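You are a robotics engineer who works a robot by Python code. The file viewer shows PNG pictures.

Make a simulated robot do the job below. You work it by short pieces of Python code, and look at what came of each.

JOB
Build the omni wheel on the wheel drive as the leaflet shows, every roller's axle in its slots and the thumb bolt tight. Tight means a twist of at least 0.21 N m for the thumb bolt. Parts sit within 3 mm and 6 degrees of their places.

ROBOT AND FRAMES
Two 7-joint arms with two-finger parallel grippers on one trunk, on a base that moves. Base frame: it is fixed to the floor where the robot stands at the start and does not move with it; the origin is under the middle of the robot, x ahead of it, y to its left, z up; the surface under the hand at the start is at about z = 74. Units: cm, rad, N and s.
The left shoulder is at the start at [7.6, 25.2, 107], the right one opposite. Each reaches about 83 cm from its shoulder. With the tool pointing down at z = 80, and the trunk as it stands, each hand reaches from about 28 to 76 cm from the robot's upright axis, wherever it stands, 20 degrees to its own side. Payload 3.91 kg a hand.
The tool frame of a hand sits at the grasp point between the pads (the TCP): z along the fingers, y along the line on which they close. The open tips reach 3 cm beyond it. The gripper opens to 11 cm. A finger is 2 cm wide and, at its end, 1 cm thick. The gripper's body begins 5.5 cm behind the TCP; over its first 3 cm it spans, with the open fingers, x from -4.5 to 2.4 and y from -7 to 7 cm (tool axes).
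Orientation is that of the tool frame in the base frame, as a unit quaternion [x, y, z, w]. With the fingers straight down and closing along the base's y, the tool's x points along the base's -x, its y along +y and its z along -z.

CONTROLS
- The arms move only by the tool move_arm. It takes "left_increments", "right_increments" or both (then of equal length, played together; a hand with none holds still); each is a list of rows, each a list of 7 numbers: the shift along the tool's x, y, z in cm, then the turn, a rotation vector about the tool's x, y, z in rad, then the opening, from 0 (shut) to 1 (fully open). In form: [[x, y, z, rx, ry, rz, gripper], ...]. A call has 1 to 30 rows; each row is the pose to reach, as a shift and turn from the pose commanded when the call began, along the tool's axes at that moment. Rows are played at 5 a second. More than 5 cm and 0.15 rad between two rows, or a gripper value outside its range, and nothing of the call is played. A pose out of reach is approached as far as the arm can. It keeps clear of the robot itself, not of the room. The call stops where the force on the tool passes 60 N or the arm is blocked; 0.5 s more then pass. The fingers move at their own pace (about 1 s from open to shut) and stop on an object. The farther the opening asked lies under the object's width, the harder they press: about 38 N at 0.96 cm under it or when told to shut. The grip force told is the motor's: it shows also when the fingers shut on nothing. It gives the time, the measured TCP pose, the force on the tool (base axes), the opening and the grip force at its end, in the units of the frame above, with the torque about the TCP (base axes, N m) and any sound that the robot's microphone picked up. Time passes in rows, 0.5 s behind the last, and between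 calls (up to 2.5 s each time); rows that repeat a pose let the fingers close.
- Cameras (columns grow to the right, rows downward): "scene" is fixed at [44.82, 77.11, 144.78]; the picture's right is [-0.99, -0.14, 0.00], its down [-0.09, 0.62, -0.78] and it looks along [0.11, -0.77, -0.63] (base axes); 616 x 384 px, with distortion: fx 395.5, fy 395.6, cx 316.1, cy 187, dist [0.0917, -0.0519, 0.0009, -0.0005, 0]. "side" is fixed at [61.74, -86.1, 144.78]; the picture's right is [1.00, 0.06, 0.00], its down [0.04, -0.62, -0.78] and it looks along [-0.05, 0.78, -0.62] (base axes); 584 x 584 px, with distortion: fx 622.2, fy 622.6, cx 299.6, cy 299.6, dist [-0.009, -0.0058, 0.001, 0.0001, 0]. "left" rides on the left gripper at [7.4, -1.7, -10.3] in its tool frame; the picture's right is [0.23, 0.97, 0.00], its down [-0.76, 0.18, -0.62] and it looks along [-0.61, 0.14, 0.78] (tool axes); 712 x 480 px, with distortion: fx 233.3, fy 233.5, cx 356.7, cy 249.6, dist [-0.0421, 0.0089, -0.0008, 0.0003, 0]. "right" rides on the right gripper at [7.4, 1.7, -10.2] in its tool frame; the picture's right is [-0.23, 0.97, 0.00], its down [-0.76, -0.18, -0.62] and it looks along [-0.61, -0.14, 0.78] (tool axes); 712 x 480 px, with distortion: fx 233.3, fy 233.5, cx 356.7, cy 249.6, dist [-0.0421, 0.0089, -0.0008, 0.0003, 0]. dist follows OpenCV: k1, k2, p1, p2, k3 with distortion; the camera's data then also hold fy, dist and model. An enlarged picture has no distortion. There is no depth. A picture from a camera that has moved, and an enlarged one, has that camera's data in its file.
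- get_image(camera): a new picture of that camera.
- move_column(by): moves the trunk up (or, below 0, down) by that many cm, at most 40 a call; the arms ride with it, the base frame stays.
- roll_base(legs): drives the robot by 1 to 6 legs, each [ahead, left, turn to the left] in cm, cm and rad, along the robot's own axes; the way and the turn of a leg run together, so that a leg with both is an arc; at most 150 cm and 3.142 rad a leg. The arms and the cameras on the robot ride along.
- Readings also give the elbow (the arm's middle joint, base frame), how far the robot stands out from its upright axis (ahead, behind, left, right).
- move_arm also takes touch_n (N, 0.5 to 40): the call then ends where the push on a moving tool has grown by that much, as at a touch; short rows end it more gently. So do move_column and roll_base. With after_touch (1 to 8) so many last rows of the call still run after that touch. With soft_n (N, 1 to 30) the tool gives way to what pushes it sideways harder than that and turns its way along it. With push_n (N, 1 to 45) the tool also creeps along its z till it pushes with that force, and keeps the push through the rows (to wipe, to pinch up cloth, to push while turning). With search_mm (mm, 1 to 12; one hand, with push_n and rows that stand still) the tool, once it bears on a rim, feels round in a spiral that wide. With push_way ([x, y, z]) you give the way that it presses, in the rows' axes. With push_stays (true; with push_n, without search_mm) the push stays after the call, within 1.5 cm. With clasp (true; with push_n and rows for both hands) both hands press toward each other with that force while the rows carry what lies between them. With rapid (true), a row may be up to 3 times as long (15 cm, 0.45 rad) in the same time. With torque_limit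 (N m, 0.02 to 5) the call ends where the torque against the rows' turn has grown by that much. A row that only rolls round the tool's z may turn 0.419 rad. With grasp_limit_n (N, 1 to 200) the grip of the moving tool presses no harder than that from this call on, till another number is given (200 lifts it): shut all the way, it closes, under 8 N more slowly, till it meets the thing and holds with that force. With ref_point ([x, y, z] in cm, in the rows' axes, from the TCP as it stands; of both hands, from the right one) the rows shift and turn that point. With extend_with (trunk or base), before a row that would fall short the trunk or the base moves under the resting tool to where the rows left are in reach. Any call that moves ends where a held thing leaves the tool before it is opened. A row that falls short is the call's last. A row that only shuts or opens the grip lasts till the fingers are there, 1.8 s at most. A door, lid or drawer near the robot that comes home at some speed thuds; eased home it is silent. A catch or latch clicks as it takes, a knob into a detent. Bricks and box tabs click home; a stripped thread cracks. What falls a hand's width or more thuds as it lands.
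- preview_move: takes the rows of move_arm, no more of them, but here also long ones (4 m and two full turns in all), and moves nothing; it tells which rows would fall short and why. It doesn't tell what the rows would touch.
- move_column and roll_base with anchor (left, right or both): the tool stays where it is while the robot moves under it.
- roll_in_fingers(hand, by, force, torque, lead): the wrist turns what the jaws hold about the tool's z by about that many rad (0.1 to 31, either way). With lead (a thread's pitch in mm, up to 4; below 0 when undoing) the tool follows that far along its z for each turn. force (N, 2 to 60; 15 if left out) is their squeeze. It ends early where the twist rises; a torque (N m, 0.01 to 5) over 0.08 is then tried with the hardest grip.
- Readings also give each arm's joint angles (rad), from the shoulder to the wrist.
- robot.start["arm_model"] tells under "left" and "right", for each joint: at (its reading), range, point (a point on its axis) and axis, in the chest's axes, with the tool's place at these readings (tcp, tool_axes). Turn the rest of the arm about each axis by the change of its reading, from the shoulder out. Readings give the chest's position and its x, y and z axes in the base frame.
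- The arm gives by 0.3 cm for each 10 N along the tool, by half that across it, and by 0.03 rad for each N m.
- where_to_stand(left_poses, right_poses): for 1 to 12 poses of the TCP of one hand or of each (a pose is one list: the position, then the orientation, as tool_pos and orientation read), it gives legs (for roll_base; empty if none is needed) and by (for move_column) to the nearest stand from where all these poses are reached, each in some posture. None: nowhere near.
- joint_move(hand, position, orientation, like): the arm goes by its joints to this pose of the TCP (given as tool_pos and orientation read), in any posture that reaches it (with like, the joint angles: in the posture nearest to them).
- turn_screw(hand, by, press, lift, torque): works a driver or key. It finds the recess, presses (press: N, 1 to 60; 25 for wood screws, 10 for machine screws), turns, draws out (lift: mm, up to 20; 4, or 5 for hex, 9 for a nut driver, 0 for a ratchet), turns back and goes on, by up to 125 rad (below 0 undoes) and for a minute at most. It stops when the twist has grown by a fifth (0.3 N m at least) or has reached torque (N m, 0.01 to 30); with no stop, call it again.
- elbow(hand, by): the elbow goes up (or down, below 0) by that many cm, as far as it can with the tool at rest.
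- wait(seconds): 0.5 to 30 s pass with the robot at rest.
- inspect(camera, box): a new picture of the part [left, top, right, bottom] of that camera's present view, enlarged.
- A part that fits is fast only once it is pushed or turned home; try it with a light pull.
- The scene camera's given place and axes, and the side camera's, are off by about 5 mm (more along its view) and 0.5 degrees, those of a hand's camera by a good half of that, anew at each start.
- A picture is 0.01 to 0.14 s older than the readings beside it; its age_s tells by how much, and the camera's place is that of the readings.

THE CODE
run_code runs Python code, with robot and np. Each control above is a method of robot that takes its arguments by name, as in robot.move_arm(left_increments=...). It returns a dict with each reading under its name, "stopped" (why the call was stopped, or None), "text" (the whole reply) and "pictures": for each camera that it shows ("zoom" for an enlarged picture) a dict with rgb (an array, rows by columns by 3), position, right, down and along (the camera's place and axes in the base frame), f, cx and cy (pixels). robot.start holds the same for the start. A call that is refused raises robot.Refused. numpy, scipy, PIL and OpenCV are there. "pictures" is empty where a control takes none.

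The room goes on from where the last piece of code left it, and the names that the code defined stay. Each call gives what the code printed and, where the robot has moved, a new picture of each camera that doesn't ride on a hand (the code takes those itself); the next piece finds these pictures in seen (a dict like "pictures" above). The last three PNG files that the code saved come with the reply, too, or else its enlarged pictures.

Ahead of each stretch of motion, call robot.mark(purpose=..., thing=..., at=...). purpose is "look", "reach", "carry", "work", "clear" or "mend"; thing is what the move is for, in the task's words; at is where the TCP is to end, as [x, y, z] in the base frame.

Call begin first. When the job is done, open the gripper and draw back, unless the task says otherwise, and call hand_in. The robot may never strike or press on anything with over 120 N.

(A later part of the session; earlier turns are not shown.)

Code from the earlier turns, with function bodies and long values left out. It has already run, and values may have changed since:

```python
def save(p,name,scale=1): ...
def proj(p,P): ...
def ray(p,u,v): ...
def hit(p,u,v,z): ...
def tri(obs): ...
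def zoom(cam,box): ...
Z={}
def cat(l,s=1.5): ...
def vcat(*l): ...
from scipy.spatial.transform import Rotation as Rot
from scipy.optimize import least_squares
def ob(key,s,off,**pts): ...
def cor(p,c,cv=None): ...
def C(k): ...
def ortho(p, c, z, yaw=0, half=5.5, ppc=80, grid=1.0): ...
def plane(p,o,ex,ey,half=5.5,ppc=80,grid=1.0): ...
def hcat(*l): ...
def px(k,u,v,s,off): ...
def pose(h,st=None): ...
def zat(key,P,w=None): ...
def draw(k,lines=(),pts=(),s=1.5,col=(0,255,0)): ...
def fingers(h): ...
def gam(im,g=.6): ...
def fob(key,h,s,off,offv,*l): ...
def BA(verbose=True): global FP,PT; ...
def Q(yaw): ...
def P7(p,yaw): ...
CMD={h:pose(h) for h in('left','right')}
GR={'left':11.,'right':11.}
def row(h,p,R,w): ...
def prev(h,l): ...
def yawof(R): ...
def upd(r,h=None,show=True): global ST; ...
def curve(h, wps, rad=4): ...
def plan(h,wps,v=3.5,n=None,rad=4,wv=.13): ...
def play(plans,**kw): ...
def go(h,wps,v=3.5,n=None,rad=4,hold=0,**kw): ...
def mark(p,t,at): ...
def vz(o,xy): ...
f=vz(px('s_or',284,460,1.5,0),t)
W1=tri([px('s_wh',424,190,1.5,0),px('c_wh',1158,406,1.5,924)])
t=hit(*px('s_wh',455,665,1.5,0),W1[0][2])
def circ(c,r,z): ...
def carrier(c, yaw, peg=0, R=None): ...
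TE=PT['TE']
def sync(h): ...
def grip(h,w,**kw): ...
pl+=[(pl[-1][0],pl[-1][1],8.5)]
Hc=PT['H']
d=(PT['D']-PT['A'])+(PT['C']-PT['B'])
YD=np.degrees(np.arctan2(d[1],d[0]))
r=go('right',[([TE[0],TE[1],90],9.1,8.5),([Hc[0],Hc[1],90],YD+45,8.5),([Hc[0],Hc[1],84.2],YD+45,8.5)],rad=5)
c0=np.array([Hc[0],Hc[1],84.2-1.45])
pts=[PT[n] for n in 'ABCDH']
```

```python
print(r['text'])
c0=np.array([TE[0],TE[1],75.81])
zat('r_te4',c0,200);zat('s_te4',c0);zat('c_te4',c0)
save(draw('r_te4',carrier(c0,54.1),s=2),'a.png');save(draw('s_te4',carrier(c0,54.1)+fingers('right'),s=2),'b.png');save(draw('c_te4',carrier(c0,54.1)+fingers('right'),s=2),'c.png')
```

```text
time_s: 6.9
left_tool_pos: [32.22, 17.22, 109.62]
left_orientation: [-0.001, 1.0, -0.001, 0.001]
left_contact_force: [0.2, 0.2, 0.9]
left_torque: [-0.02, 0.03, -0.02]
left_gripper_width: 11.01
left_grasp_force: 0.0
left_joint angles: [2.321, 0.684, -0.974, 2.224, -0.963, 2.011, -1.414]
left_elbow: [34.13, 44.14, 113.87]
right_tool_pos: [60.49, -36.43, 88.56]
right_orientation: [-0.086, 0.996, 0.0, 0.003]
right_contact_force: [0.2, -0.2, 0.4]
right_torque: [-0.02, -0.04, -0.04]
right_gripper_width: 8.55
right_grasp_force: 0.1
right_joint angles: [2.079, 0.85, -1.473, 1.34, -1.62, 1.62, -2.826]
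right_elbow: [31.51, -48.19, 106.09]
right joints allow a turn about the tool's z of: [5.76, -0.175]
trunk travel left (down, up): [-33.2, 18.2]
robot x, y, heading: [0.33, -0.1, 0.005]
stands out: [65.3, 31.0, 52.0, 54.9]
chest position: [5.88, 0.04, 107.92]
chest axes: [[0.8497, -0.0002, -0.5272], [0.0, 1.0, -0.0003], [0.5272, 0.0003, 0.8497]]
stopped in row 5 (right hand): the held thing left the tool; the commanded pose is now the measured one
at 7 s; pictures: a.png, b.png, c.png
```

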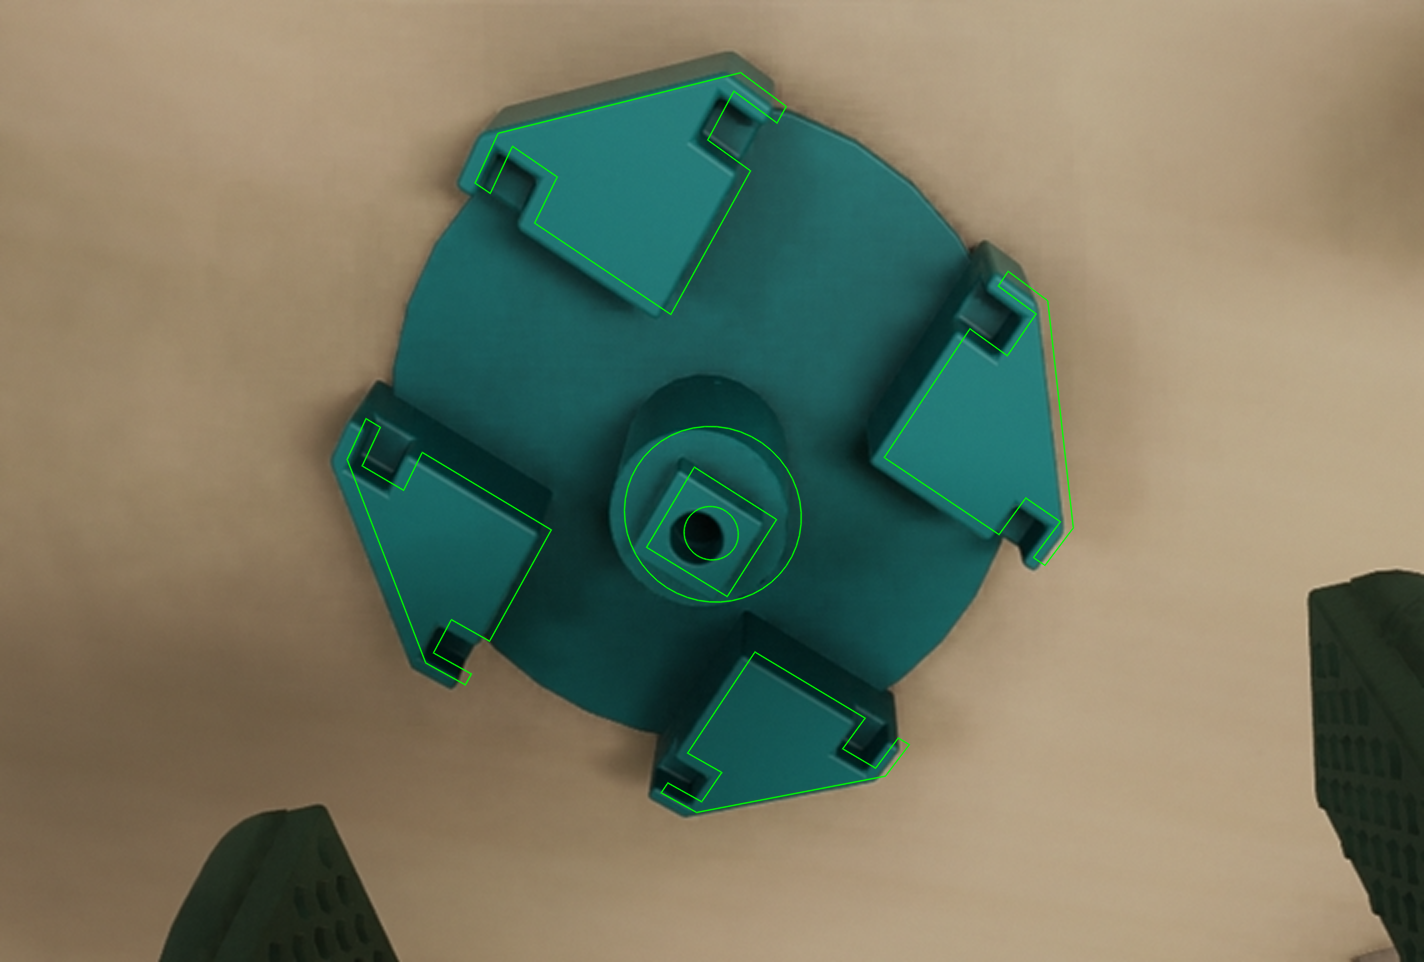

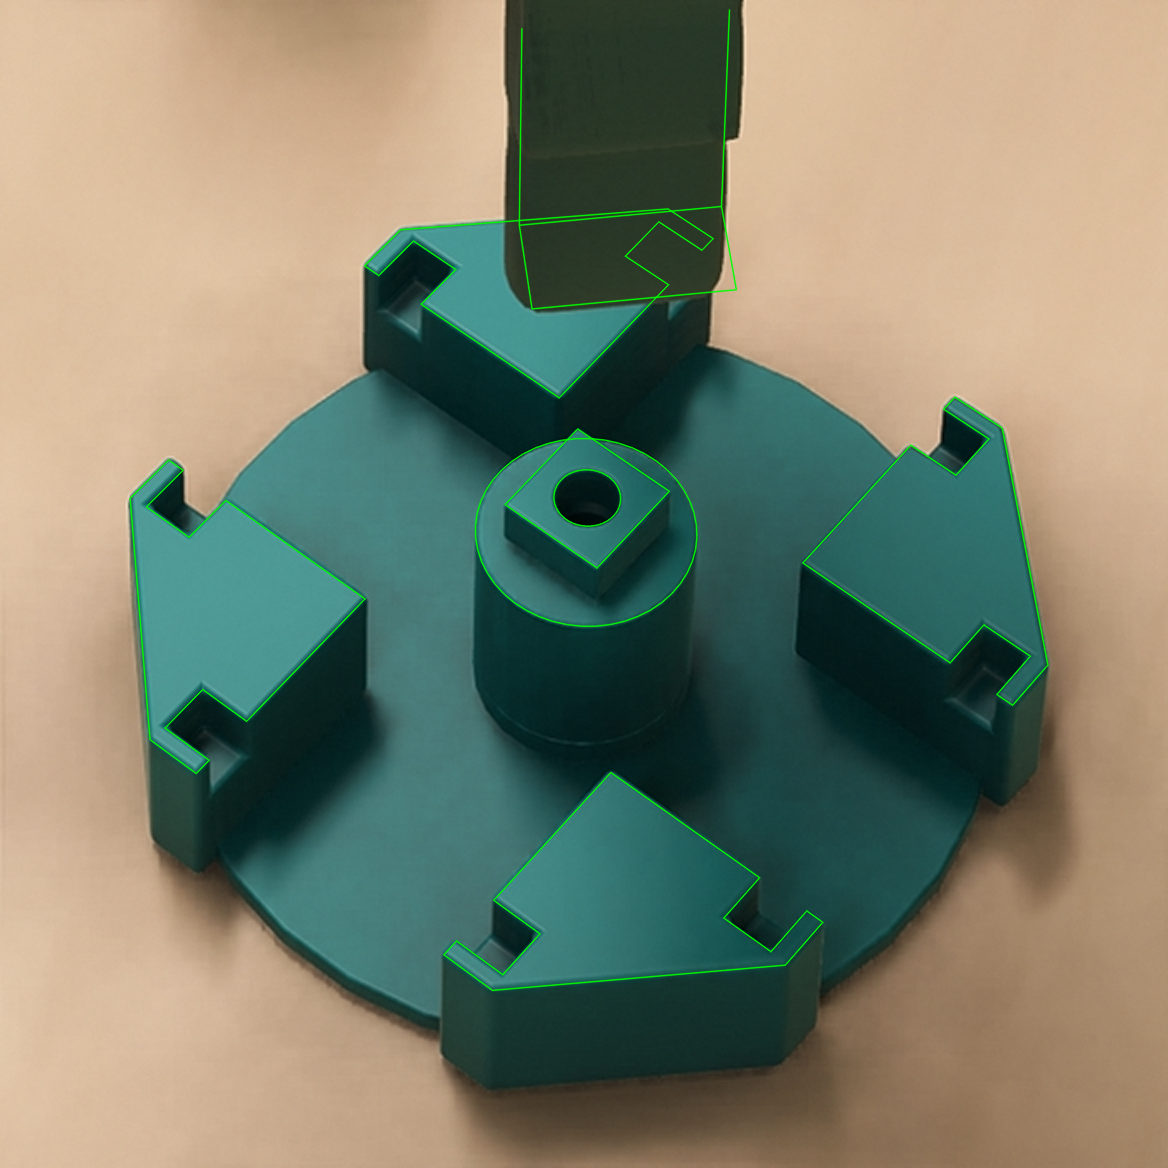

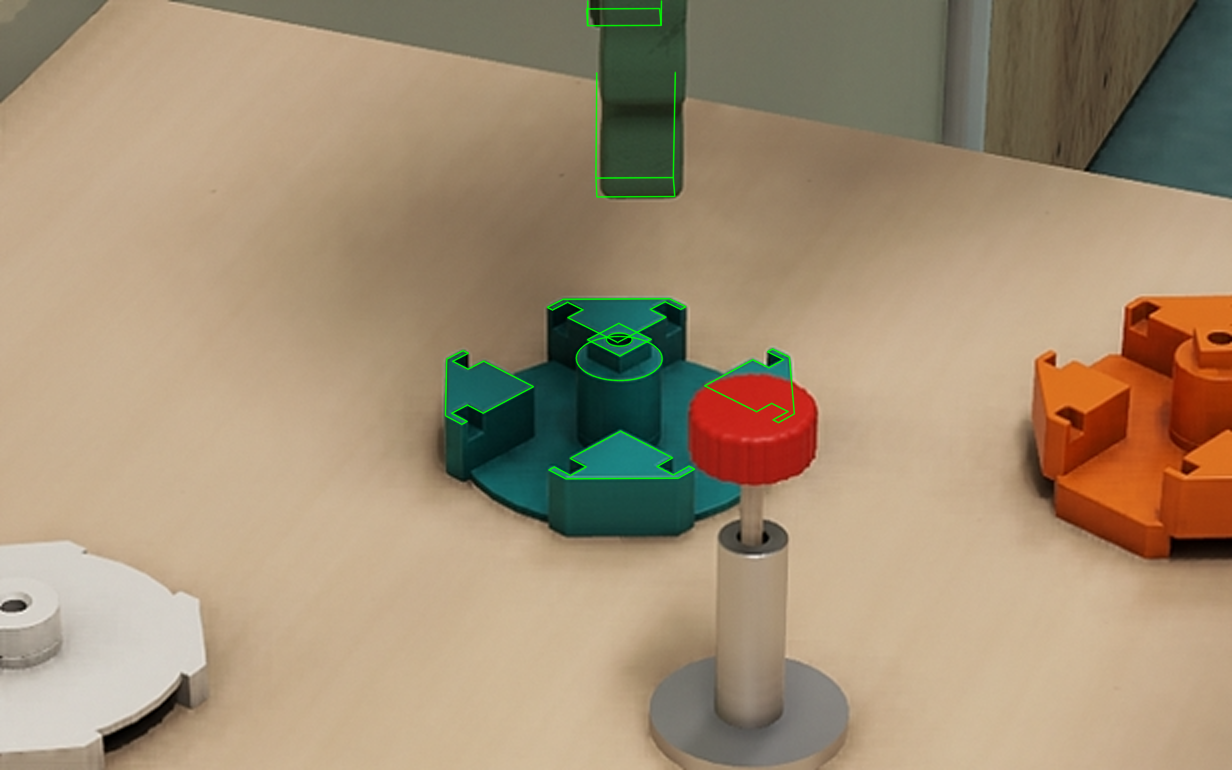

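```python
mark('mend','teal roller carrier',[TE[0],TE[1],77.8])
GR['right']=8.5
r=go('right',[([TE[0],TE[1],81.5],-35.9,4.2),([TE[0],TE[1],77.8],-35.9,4.2)],v=2.5,rad=2)
zat('r_te5',c0,330);zat('s_te5',c0);zat('c_te5',c0)
save(draw('r_te5',carrier(c0,54.1)+fingers('right'),s=2),'a.png');save(draw('s_te5',carrier(c0,54.1)+fingers('right'),s=1.5),'b.png')
```

```text
right t 9.3 pos [ 60.87 -38.13  77.83] ypr [-35.53   0.22  -0.07] cmd [ 60.97 -38.03  77.8 ] F [0.2, 0.5, -1.1] T [-0.01, 0.01, 0.01] w 4.36 g 0.0 stop None
at 9 s; pictures: scene, side, a.png, b.png
```

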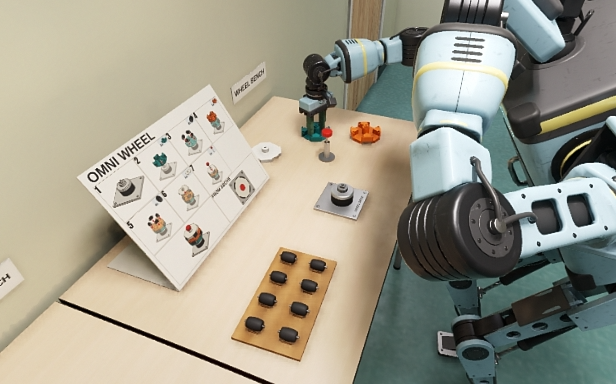

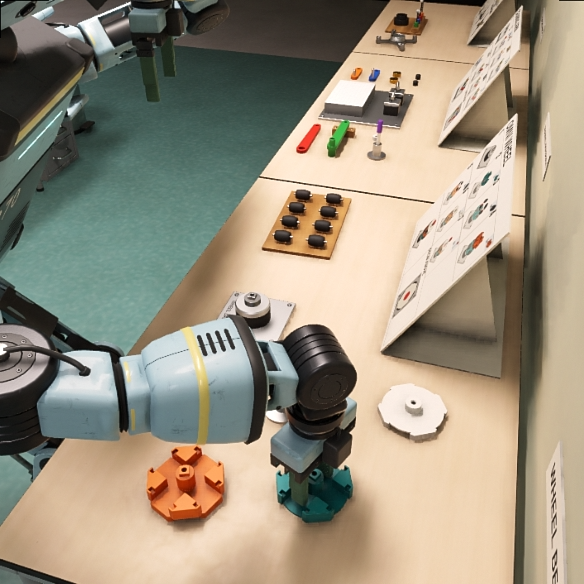

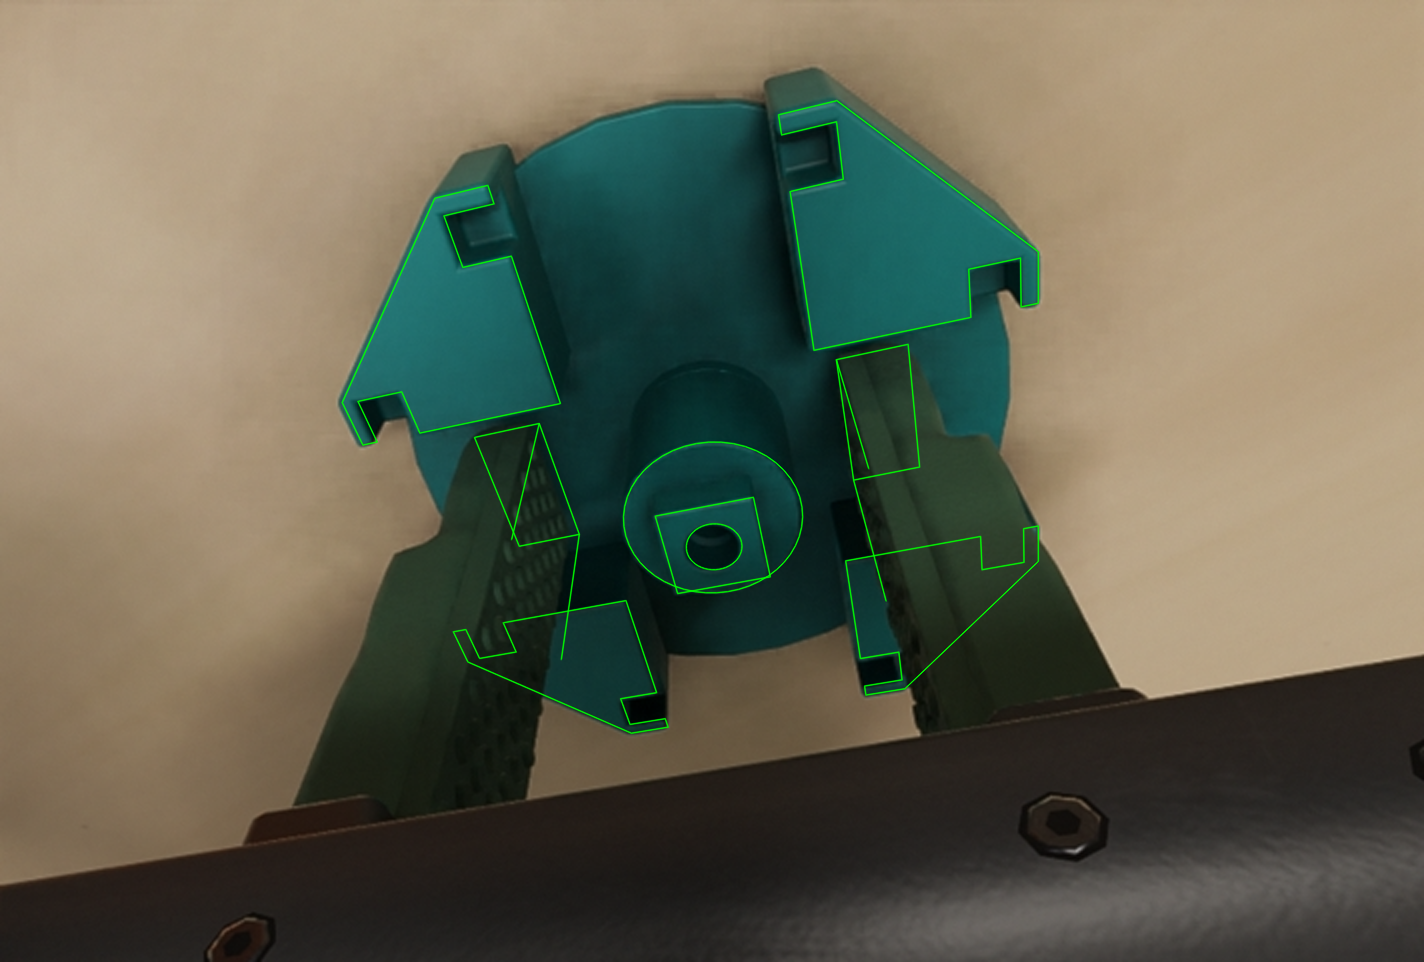

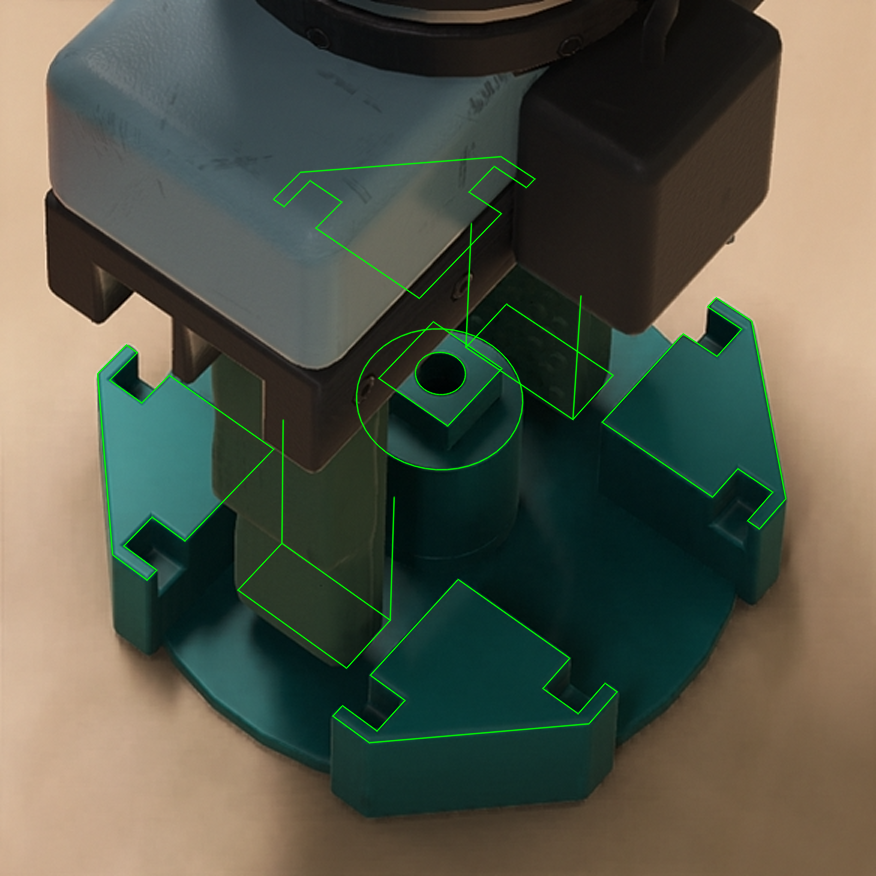

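```python
p0,R0=CMD['right']
pl=[(p0,R0,0)]+[(p0+[0,0,z],R0,0) for z in(0,.3,.8,1.4,2)]
r=play({'right':pl},grasp_limit_n=30)
c1=c0+[0,0,2]
zat('r_te6',c1,330);zat('s_te6',c1)
save(draw('r_te6',carrier(c1,54.1)+fingers('right'),s=2),'a.png');save(draw('s_te6',carrier(c1,54.1)+fingers('right'),s=1.5),'b.png')
```

```text
right t 11.5 pos [ 60.87 -38.06  79.8 ] ypr [-36.     0.07  -0.14] cmd [ 60.97 -38.03  79.8 ] F [0.3, 0.1, -1.3] T [-0.03, 0.0, -0.01] w 2.33 g 29.9 stop None
at 12 s; pictures: scene, side, a.png, b.png
```

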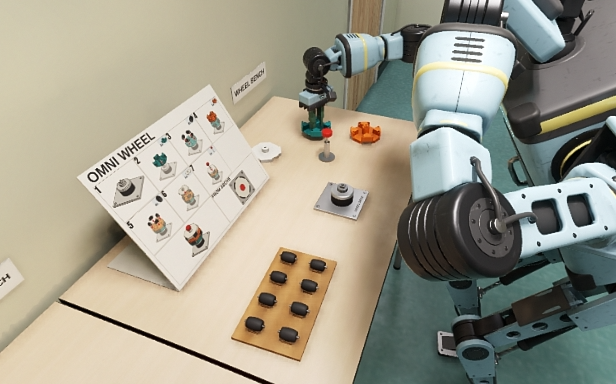

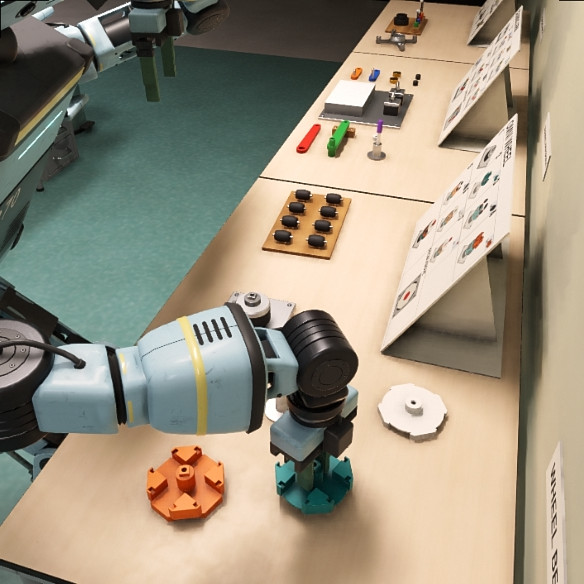

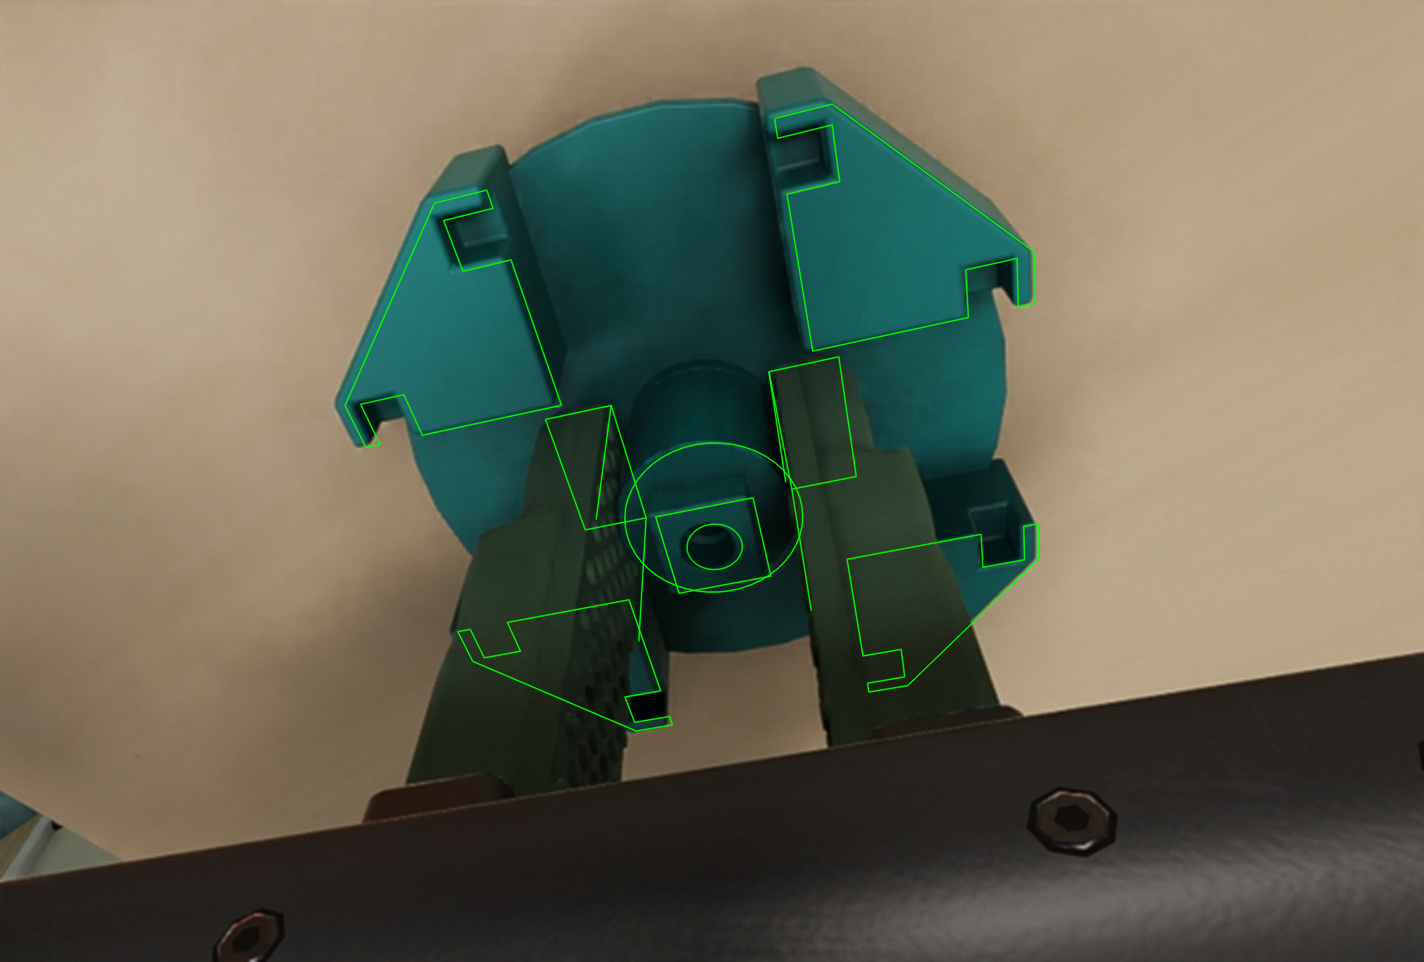

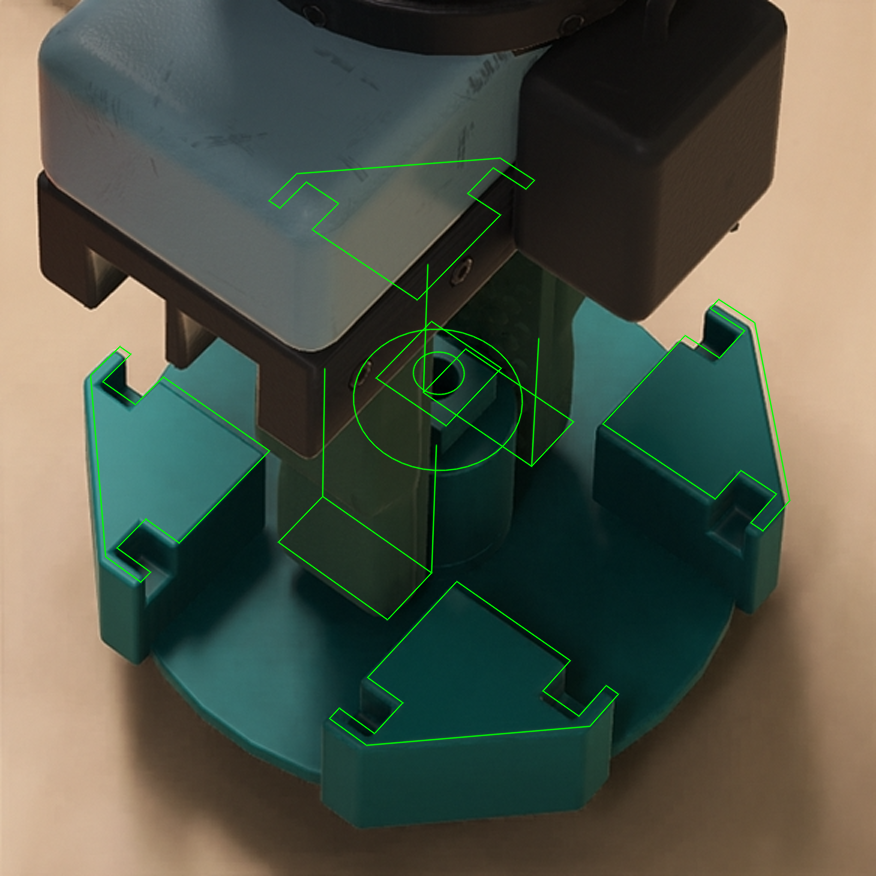

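```python
from scipy.ndimage import map_coordinates,gaussian_filter
def samples(L,step=.12):
    P=[];T=[]
    for l in L:
        for a,b in zip(l[:-1],l[1:]):
            n=max(1,int(round(np.linalg.norm(b-a)/step+.013)))
            for t in (np.arange(n)+.5)/n: P.append(a+(b-a)*t);T.append((b-a)/np.linalg.norm(b-a))
    return np.array(P),np.array(T)
def efit(keys,L,c,free=(0,1,2,5),rngs=(.25,.15,.08,.05)):
    P0,T0=samples(L);x=np.zeros(6);free=list(free);c=np.array(c)
    tf=lambda x,P:Rot.from_rotvec(np.radians(x[3:])).apply(P-c)+c+x[:3]
    ims={k:gaussian_filter(np.sqrt(Z[k]['rgb'].astype(float)+4),(.8,.8,0)) for k in keys}
    for rg in rngs:
        D=[]
        for k in keys:
            p=C(k);P=tf(x,P0);uv=proj(p,P);t=proj(p,tf(x,P0+T0*.02))-uv;t/=np.linalg.norm(t,axis=1)[:,None]+1e-9;nn=np.c_[-t[:,1],t[:,0]]
            ppc=p['f']/((c-p['position'])@p['along']);o=np.arange(-rg*ppc-1,rg*ppc+1.01,.25)
            S=uv[:,None]+nn[:,None]*o[None,:,None]
            V=np.stack([map_coordinates(ims[k][...,ch],[S[...,1],S[...,0]],order=1,mode='nearest') for ch in range(3)],-1)
            G=gaussian_filter(np.linalg.norm(np.gradient(V,axis=1),axis=2)*4,(0,2));j=G.argmax(1);g=G.max(1)
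            ok=(g>.25)&(j>1)&(j<len(o)-2)
            D.append((p,P0[ok],S[np.arange(len(j)),j][ok],nn[ok],ppc))
        def res(y):
            xx=x.copy();xx[free]=y
            return np.concatenate([((proj(p,tf(xx,P))-S)*nn).sum(1)/ppc for p,P,S,nn,ppc in D])
        s=least_squares(res,x[free],loss='cauchy',f_scale=rg/4);x[free]=s.x
    print('fit',keys,'d',np.round(x,3),'c',c+x[:3],'n',len(s.fun),'med',round(float(np.median(abs(s.fun))),3))
    return x,[tf(x,l) for l in L]
mark('carry','teal roller carrier',[Hc[0],Hc[1],83])
r=go('right',[([TE[0],TE[1],91],-35.9,0),([Hc[0],Hc[1],91],YD,0),([Hc[0],Hc[1],84.4],YD,0)],rad=4.5)
c1=np.array([Hc[0],Hc[1],82.4])
zat('r_te3',c1,400);zat('s_te3',c1+[0,0,-2]);zat('c_te3',c1+[0,0,-3])
x,L=efit(['s_te3','c_te3'],carrier(c1,YD),c1);efit(['s_te3','c_te3'],carrier(c1,YD),c1,free=range(6));x2,L2=efit(['r_te3'],carrier(c1,YD),c1)
pts=[PT[n] for n in 'ABCDH']
save(draw('r_te3',L2,pts,s=2),'a.png');save(draw('s_te3',L,pts,s=2),'b.png');save(draw('c_te3',L,pts,s=2),'c.png')
```

```text
right t 15.3 pos [48.88 -4.75 84.29] ypr [-13.33   0.13   0.1 ] cmd [49.09 -4.83 84.4 ] F [-0.1, 0.1, -1.3] T [0.0, -0.04, -0.01] w 2.33 g 29.2 stop None
fit ['s_te3', 'c_te3'] d [-0.14 -0.12 -0.12  0.    0.   -0.2 ] c [48.95 -4.95 82.28] n 766 med 0.015
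fit ['s_te3', 'c_te3'] d [-0.14 -0.12 -0.12  0.14 -0.07 -0.23] c [48.94 -4.94 82.28] n 758 med 0.015
fit ['r_te3'] d [-0.08 -0.13  0.05  0.    0.   -0.13] c [49.01 -4.95 82.45] n 386 med 0.013
at 15 s; pictures: scene, side, a.png, b.png, c.png
```

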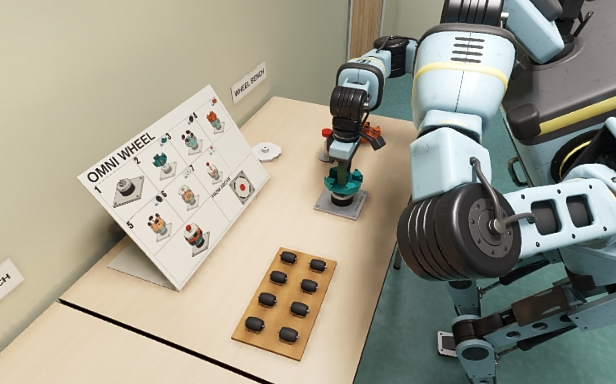

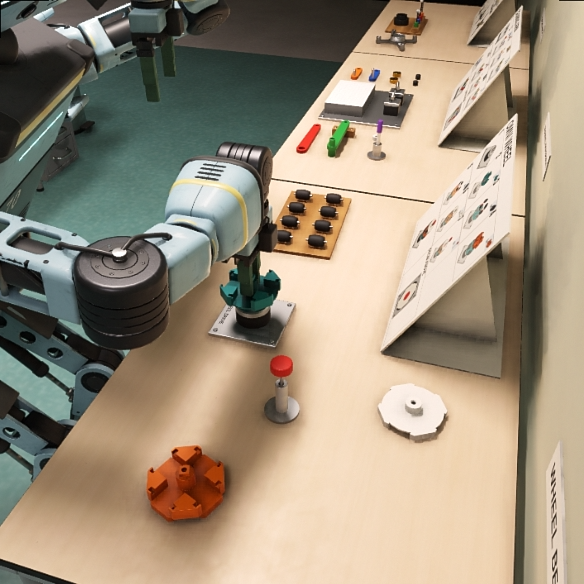

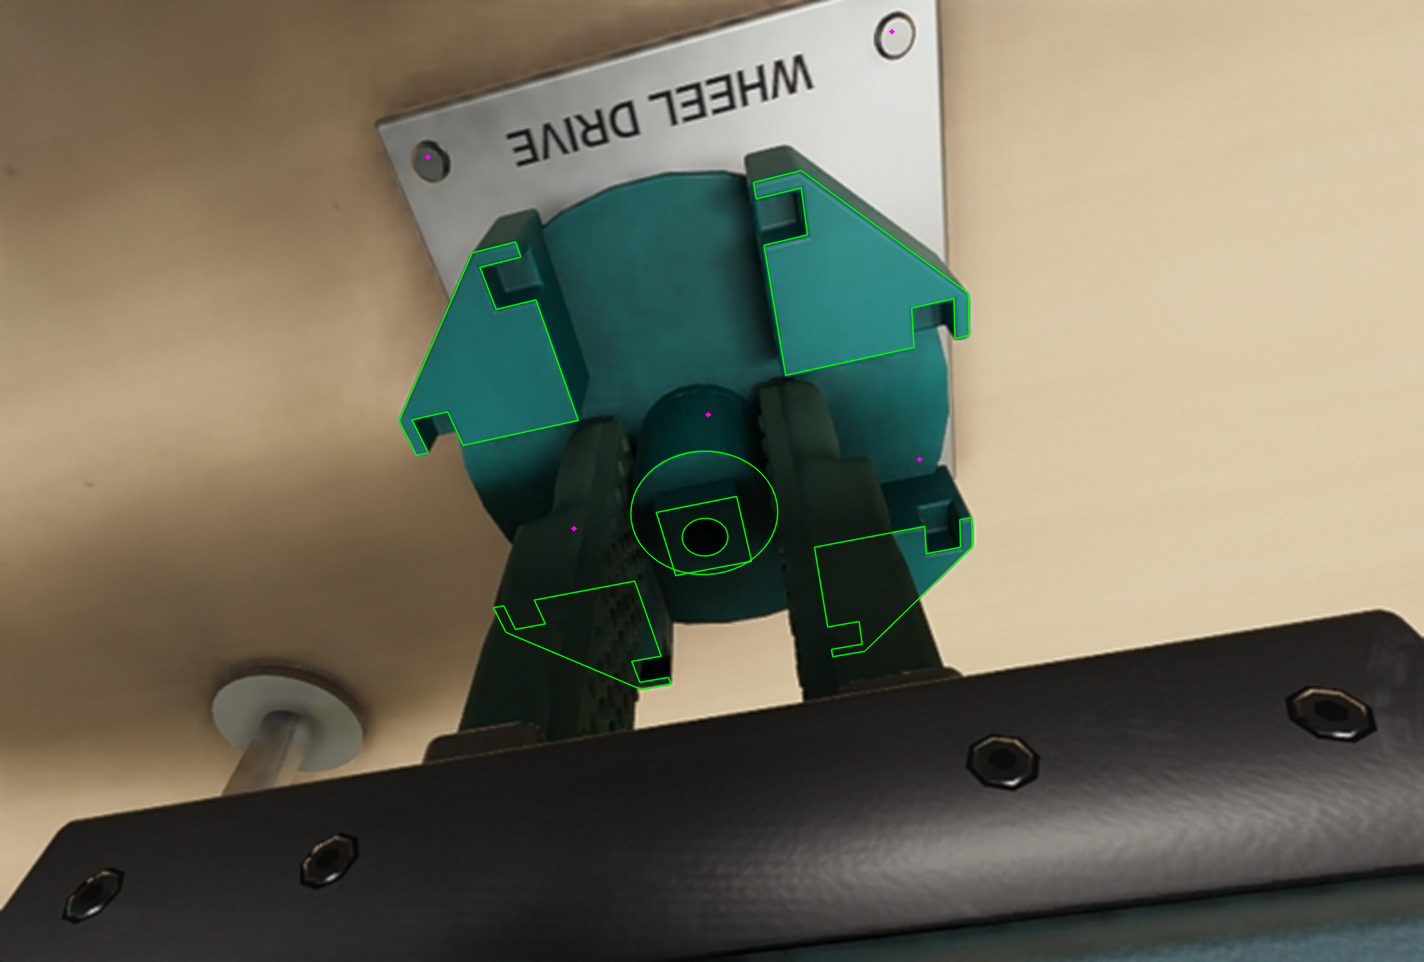

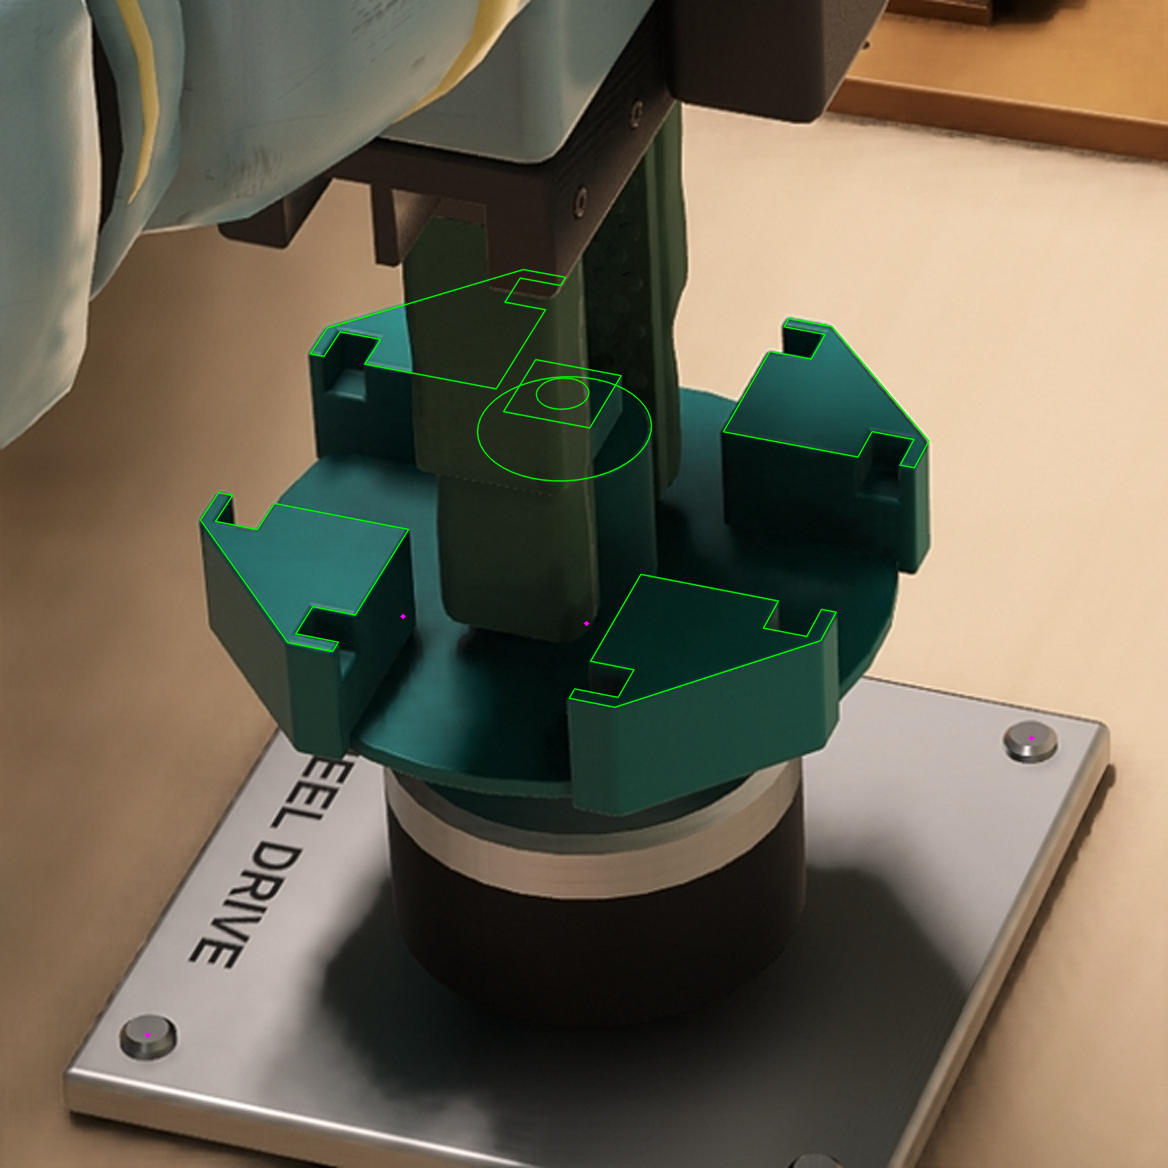

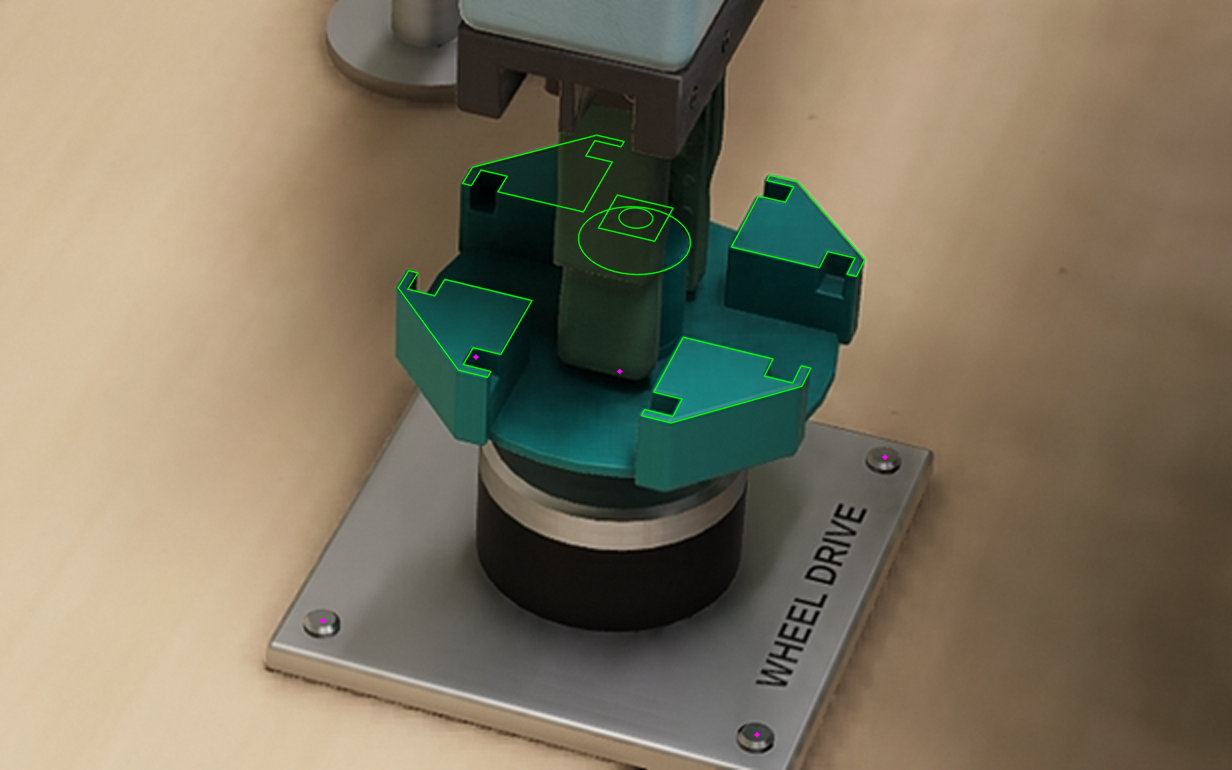

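```python
p0,R0=CMD['right'];R1=Q(YD+.2)
pl=[(p0+[.14,.12,-z],R1,0) for z in(.25,.5,.7,.9,1.1,1.3,1.45,1.55)]
r=play({'right':pl},touch_n=5)
c1=np.array([Hc[0],Hc[1],pose('right')[0][2]-2])
zat('s_t',c1+[0,0,-1]);zat('c_t',c1+[0,0,-2])
x,L=efit(['s_t','c_t'],carrier(c1,YD),c1,free=range(6))
save(draw('s_t',L,s=1.5),'b.png');save(draw('c_t',L,s=2),'c.png')
```

```text
right t 17.8 pos [48.95 -4.67 83.14] ypr [-12.74   0.13   0.1 ] cmd [48.95 -4.67 83.14] F [0.1, -0.5, 0.3] T [-0.02, 0.01, 0.03] w 2.33 g 29.3 stop stopped in row 8 (right hand): the force on the tool changed by as much as was asked; the commanded pose now lies on the row's line, as far along as the tool got
fit ['s_t', 'c_t'] d [ 0.03  0.03 -0.13  0.13 -0.1   0.27] c [49.12 -4.79 81.01] n 761 med 0.016
at 18 s; pictures: scene, side, b.png, c.png
```

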